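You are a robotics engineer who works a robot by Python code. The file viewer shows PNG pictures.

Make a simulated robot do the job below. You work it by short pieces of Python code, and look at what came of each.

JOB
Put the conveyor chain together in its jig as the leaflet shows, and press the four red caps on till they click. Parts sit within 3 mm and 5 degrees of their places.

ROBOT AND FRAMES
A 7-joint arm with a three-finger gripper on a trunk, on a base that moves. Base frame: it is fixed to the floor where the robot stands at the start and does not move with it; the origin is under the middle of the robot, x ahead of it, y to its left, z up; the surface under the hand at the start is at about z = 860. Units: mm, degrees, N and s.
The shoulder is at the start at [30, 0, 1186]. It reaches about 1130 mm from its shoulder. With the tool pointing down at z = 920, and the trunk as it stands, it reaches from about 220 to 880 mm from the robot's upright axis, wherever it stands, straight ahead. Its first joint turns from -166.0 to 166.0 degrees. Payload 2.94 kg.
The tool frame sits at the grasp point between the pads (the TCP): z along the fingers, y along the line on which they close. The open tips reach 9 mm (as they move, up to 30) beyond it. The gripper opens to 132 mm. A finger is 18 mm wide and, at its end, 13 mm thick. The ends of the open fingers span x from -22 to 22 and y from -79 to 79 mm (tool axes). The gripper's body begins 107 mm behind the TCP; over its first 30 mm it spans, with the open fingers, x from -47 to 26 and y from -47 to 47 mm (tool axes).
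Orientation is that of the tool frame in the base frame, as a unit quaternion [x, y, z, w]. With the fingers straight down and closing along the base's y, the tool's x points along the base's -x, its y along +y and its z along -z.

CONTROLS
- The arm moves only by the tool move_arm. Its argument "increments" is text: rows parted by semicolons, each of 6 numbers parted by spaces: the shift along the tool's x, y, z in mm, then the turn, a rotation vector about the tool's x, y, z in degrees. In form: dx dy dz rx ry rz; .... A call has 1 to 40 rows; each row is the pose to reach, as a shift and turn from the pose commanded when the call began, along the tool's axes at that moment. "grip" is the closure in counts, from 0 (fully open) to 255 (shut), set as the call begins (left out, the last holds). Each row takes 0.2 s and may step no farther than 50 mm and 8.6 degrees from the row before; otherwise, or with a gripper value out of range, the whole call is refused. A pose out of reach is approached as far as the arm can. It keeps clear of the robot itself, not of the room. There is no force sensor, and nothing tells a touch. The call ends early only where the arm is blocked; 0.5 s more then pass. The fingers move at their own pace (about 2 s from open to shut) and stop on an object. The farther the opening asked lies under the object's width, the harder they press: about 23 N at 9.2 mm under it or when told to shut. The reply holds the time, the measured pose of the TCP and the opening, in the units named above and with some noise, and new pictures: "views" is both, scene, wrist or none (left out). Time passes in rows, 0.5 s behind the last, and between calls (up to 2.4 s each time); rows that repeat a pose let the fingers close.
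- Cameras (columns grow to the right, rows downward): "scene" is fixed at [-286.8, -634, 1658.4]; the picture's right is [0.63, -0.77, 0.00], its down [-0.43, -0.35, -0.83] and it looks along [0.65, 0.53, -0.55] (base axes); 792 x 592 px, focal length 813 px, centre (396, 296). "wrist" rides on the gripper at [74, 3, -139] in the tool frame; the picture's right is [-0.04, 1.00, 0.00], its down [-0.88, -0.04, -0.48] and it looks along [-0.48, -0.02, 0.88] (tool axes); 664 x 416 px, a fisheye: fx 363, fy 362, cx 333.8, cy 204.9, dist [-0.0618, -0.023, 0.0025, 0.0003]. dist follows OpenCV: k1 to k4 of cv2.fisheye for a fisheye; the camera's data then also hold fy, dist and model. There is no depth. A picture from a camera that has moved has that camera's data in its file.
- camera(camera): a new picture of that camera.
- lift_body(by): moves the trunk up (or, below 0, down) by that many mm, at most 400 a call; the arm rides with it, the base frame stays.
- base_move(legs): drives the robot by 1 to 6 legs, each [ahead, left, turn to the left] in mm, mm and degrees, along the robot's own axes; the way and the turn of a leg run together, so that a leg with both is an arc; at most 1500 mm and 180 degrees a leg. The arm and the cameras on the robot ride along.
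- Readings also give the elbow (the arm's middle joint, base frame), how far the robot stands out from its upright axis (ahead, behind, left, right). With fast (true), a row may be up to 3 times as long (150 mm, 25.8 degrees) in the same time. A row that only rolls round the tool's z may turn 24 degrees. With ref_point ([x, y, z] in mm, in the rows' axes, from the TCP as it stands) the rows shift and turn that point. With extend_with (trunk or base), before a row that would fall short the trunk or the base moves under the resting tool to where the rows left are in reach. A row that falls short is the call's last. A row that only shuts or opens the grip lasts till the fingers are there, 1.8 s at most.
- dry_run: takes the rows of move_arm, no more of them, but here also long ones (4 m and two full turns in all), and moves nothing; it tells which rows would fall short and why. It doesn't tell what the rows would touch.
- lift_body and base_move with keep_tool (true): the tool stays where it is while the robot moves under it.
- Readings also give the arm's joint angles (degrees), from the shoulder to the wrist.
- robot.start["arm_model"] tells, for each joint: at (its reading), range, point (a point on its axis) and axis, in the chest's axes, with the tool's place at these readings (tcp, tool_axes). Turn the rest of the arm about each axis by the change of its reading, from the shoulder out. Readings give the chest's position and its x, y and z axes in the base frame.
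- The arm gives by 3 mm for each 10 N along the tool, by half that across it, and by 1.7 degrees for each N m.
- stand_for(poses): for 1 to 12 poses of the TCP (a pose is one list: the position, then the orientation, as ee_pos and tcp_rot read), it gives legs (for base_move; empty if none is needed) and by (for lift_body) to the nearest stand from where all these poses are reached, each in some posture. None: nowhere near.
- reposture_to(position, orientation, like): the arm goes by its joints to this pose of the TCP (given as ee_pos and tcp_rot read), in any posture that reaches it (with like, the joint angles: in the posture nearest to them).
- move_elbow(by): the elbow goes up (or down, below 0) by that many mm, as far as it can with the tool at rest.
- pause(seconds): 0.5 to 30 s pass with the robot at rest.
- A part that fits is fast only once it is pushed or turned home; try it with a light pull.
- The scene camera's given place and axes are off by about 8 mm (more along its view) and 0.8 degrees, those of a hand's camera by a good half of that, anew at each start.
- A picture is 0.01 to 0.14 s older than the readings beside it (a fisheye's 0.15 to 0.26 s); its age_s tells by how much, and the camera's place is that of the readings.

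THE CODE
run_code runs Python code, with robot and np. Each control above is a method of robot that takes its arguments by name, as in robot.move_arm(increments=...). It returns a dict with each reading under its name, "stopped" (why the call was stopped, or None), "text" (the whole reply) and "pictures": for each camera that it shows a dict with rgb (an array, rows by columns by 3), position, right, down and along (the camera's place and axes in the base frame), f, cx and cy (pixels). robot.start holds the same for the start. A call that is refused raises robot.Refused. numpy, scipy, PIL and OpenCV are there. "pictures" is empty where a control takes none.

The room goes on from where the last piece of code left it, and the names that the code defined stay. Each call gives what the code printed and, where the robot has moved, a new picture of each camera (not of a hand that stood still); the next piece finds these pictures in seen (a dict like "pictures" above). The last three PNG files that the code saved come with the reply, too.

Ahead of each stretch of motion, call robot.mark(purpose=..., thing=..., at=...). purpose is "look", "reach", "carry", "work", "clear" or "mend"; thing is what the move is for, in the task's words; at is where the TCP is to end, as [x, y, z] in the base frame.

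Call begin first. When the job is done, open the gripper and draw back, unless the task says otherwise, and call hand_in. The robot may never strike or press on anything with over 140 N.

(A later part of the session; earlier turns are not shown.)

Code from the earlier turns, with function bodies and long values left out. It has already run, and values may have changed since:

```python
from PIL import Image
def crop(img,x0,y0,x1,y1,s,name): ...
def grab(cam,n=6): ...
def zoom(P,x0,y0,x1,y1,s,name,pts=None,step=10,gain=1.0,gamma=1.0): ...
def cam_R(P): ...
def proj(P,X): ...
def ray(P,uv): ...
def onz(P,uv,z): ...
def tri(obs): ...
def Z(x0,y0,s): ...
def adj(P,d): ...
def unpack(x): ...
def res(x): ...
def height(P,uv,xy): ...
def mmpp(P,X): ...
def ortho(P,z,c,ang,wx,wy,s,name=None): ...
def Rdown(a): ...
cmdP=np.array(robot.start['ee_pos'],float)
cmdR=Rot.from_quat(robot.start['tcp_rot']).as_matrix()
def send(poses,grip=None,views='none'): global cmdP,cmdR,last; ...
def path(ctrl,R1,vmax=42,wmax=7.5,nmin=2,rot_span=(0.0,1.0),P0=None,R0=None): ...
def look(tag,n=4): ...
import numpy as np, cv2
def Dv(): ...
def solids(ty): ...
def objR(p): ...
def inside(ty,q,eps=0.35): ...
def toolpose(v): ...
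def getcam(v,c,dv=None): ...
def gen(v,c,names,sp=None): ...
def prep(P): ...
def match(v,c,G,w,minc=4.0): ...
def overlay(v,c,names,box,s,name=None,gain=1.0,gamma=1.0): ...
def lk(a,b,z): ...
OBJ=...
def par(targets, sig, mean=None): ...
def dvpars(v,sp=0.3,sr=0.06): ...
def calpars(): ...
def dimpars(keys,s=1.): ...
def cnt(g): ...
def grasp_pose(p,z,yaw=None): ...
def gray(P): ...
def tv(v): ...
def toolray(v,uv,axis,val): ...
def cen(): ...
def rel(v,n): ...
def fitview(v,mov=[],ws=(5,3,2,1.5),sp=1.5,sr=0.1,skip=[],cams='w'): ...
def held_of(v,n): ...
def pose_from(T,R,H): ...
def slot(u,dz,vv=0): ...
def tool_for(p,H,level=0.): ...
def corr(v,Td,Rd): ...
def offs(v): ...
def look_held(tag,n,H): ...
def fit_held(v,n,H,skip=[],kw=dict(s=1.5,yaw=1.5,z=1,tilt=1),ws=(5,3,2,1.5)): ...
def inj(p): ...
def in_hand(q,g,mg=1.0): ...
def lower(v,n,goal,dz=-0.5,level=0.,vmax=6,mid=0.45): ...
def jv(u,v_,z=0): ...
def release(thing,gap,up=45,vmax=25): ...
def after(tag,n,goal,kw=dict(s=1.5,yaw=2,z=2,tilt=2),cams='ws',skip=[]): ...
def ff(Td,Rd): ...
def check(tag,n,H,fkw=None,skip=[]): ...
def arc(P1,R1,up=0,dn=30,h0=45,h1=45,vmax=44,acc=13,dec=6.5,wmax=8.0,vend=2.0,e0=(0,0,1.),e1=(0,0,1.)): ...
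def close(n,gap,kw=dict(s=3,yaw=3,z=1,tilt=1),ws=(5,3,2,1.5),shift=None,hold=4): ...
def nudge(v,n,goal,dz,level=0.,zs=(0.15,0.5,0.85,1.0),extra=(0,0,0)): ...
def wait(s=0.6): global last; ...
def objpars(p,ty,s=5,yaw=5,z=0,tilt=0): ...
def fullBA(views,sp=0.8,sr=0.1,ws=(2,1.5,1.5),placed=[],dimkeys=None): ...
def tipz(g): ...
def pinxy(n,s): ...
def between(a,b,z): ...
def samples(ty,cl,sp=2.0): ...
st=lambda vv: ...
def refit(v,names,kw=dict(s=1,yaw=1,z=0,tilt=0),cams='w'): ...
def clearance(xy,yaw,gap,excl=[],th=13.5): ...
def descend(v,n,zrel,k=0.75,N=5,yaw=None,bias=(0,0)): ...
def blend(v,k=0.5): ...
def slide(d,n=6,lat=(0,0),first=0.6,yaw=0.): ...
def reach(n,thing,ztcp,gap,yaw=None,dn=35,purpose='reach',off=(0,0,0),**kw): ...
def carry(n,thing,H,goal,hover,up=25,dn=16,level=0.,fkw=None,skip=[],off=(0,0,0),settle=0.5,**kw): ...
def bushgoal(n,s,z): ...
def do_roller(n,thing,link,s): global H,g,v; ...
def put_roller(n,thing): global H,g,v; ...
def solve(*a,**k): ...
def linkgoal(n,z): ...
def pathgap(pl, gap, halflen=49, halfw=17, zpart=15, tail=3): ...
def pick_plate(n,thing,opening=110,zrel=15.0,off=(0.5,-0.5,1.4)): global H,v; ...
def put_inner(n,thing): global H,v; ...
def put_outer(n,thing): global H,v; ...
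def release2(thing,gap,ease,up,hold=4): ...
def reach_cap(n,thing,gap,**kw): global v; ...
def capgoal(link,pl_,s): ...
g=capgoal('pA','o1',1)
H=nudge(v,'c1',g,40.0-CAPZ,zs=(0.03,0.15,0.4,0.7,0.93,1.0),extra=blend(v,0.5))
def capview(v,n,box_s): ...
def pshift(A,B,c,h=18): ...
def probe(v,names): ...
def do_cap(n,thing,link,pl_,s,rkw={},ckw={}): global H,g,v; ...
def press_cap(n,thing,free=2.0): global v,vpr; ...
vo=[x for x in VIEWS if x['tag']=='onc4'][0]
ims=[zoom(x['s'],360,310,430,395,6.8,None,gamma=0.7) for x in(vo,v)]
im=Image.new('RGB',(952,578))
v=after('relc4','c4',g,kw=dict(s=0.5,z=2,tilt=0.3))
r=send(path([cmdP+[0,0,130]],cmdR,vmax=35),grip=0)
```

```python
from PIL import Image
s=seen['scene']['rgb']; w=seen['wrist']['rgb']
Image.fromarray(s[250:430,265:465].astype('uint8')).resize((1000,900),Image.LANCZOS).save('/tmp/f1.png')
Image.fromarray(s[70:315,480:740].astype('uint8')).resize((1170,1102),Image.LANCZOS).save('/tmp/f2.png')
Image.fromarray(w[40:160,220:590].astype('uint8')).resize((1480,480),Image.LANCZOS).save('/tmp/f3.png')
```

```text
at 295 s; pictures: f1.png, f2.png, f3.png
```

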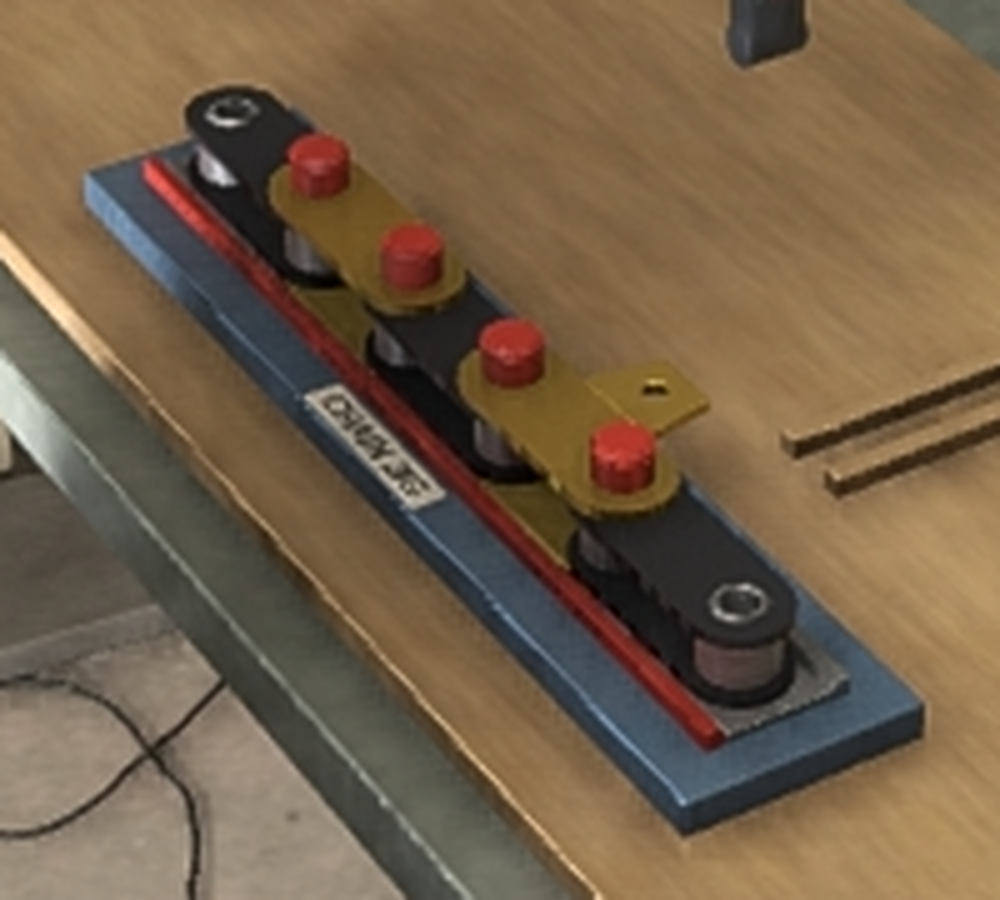

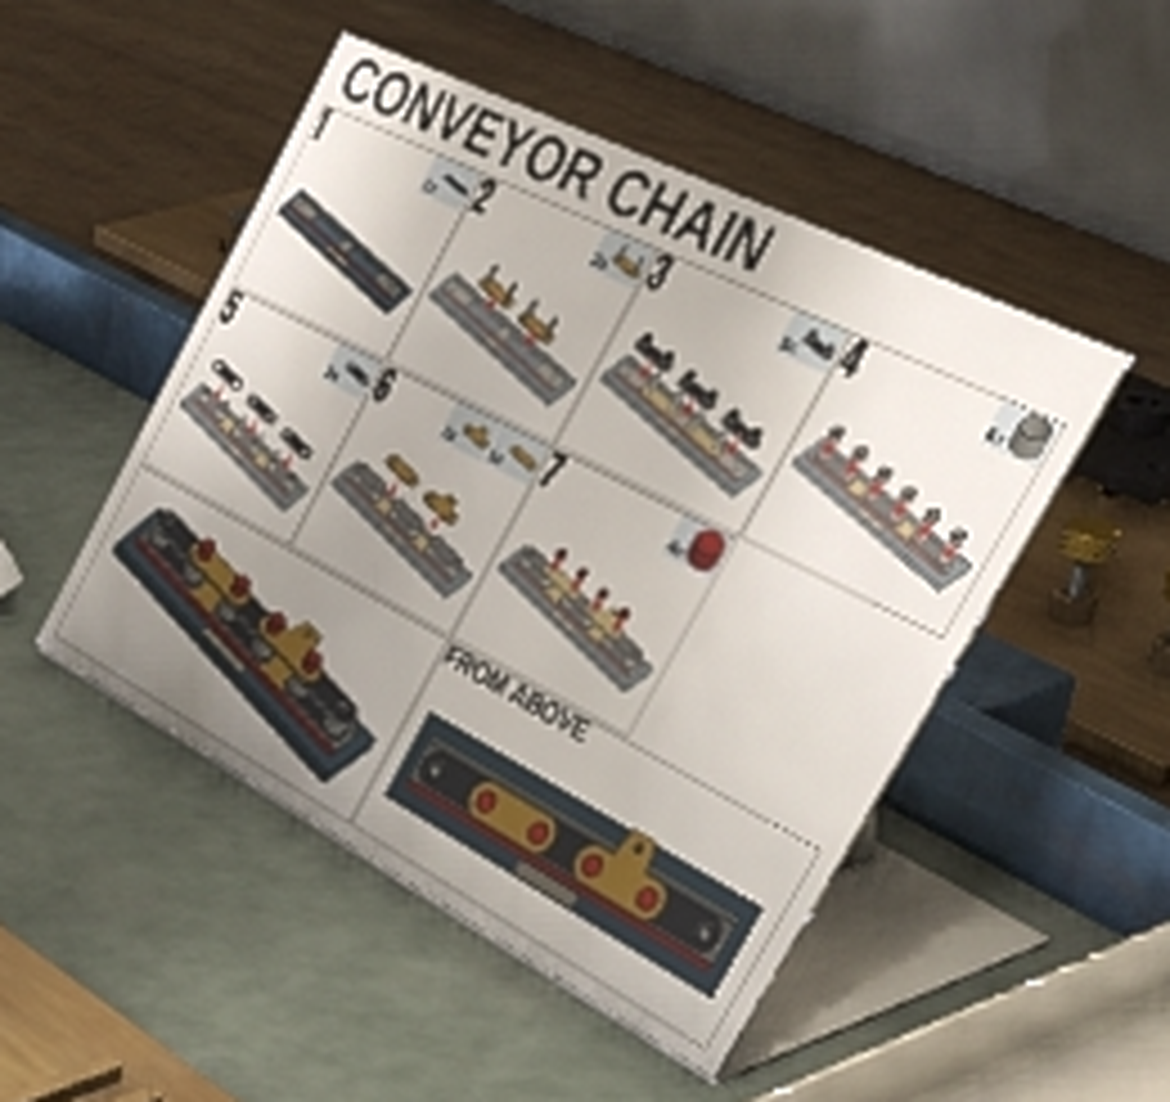

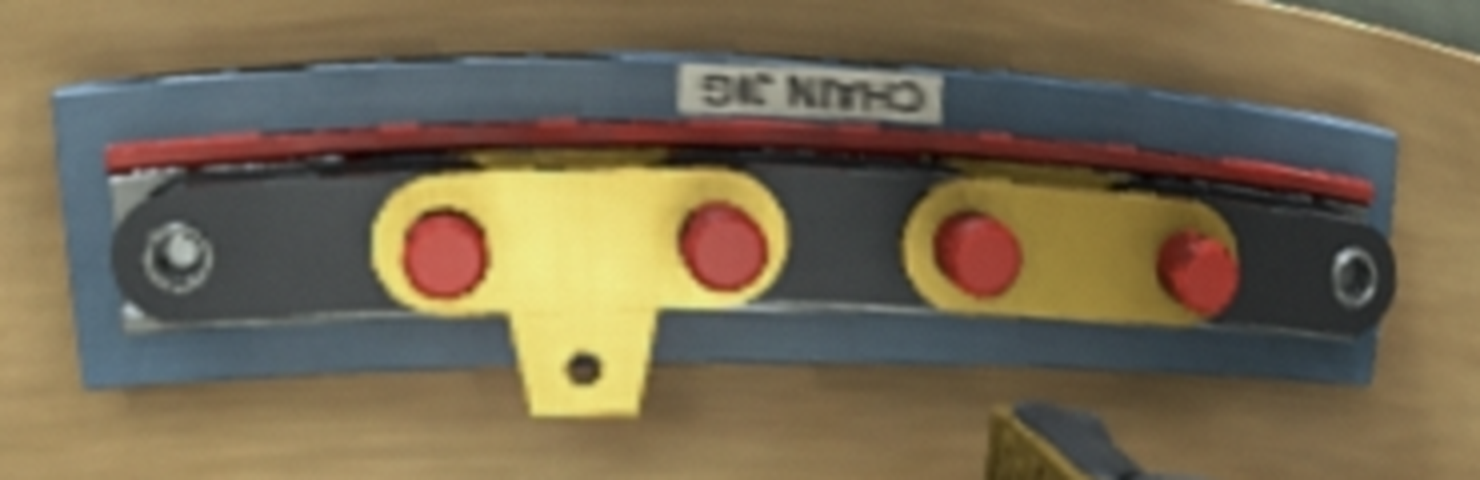

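Request:
hand_in()

```text
Handed in.
```

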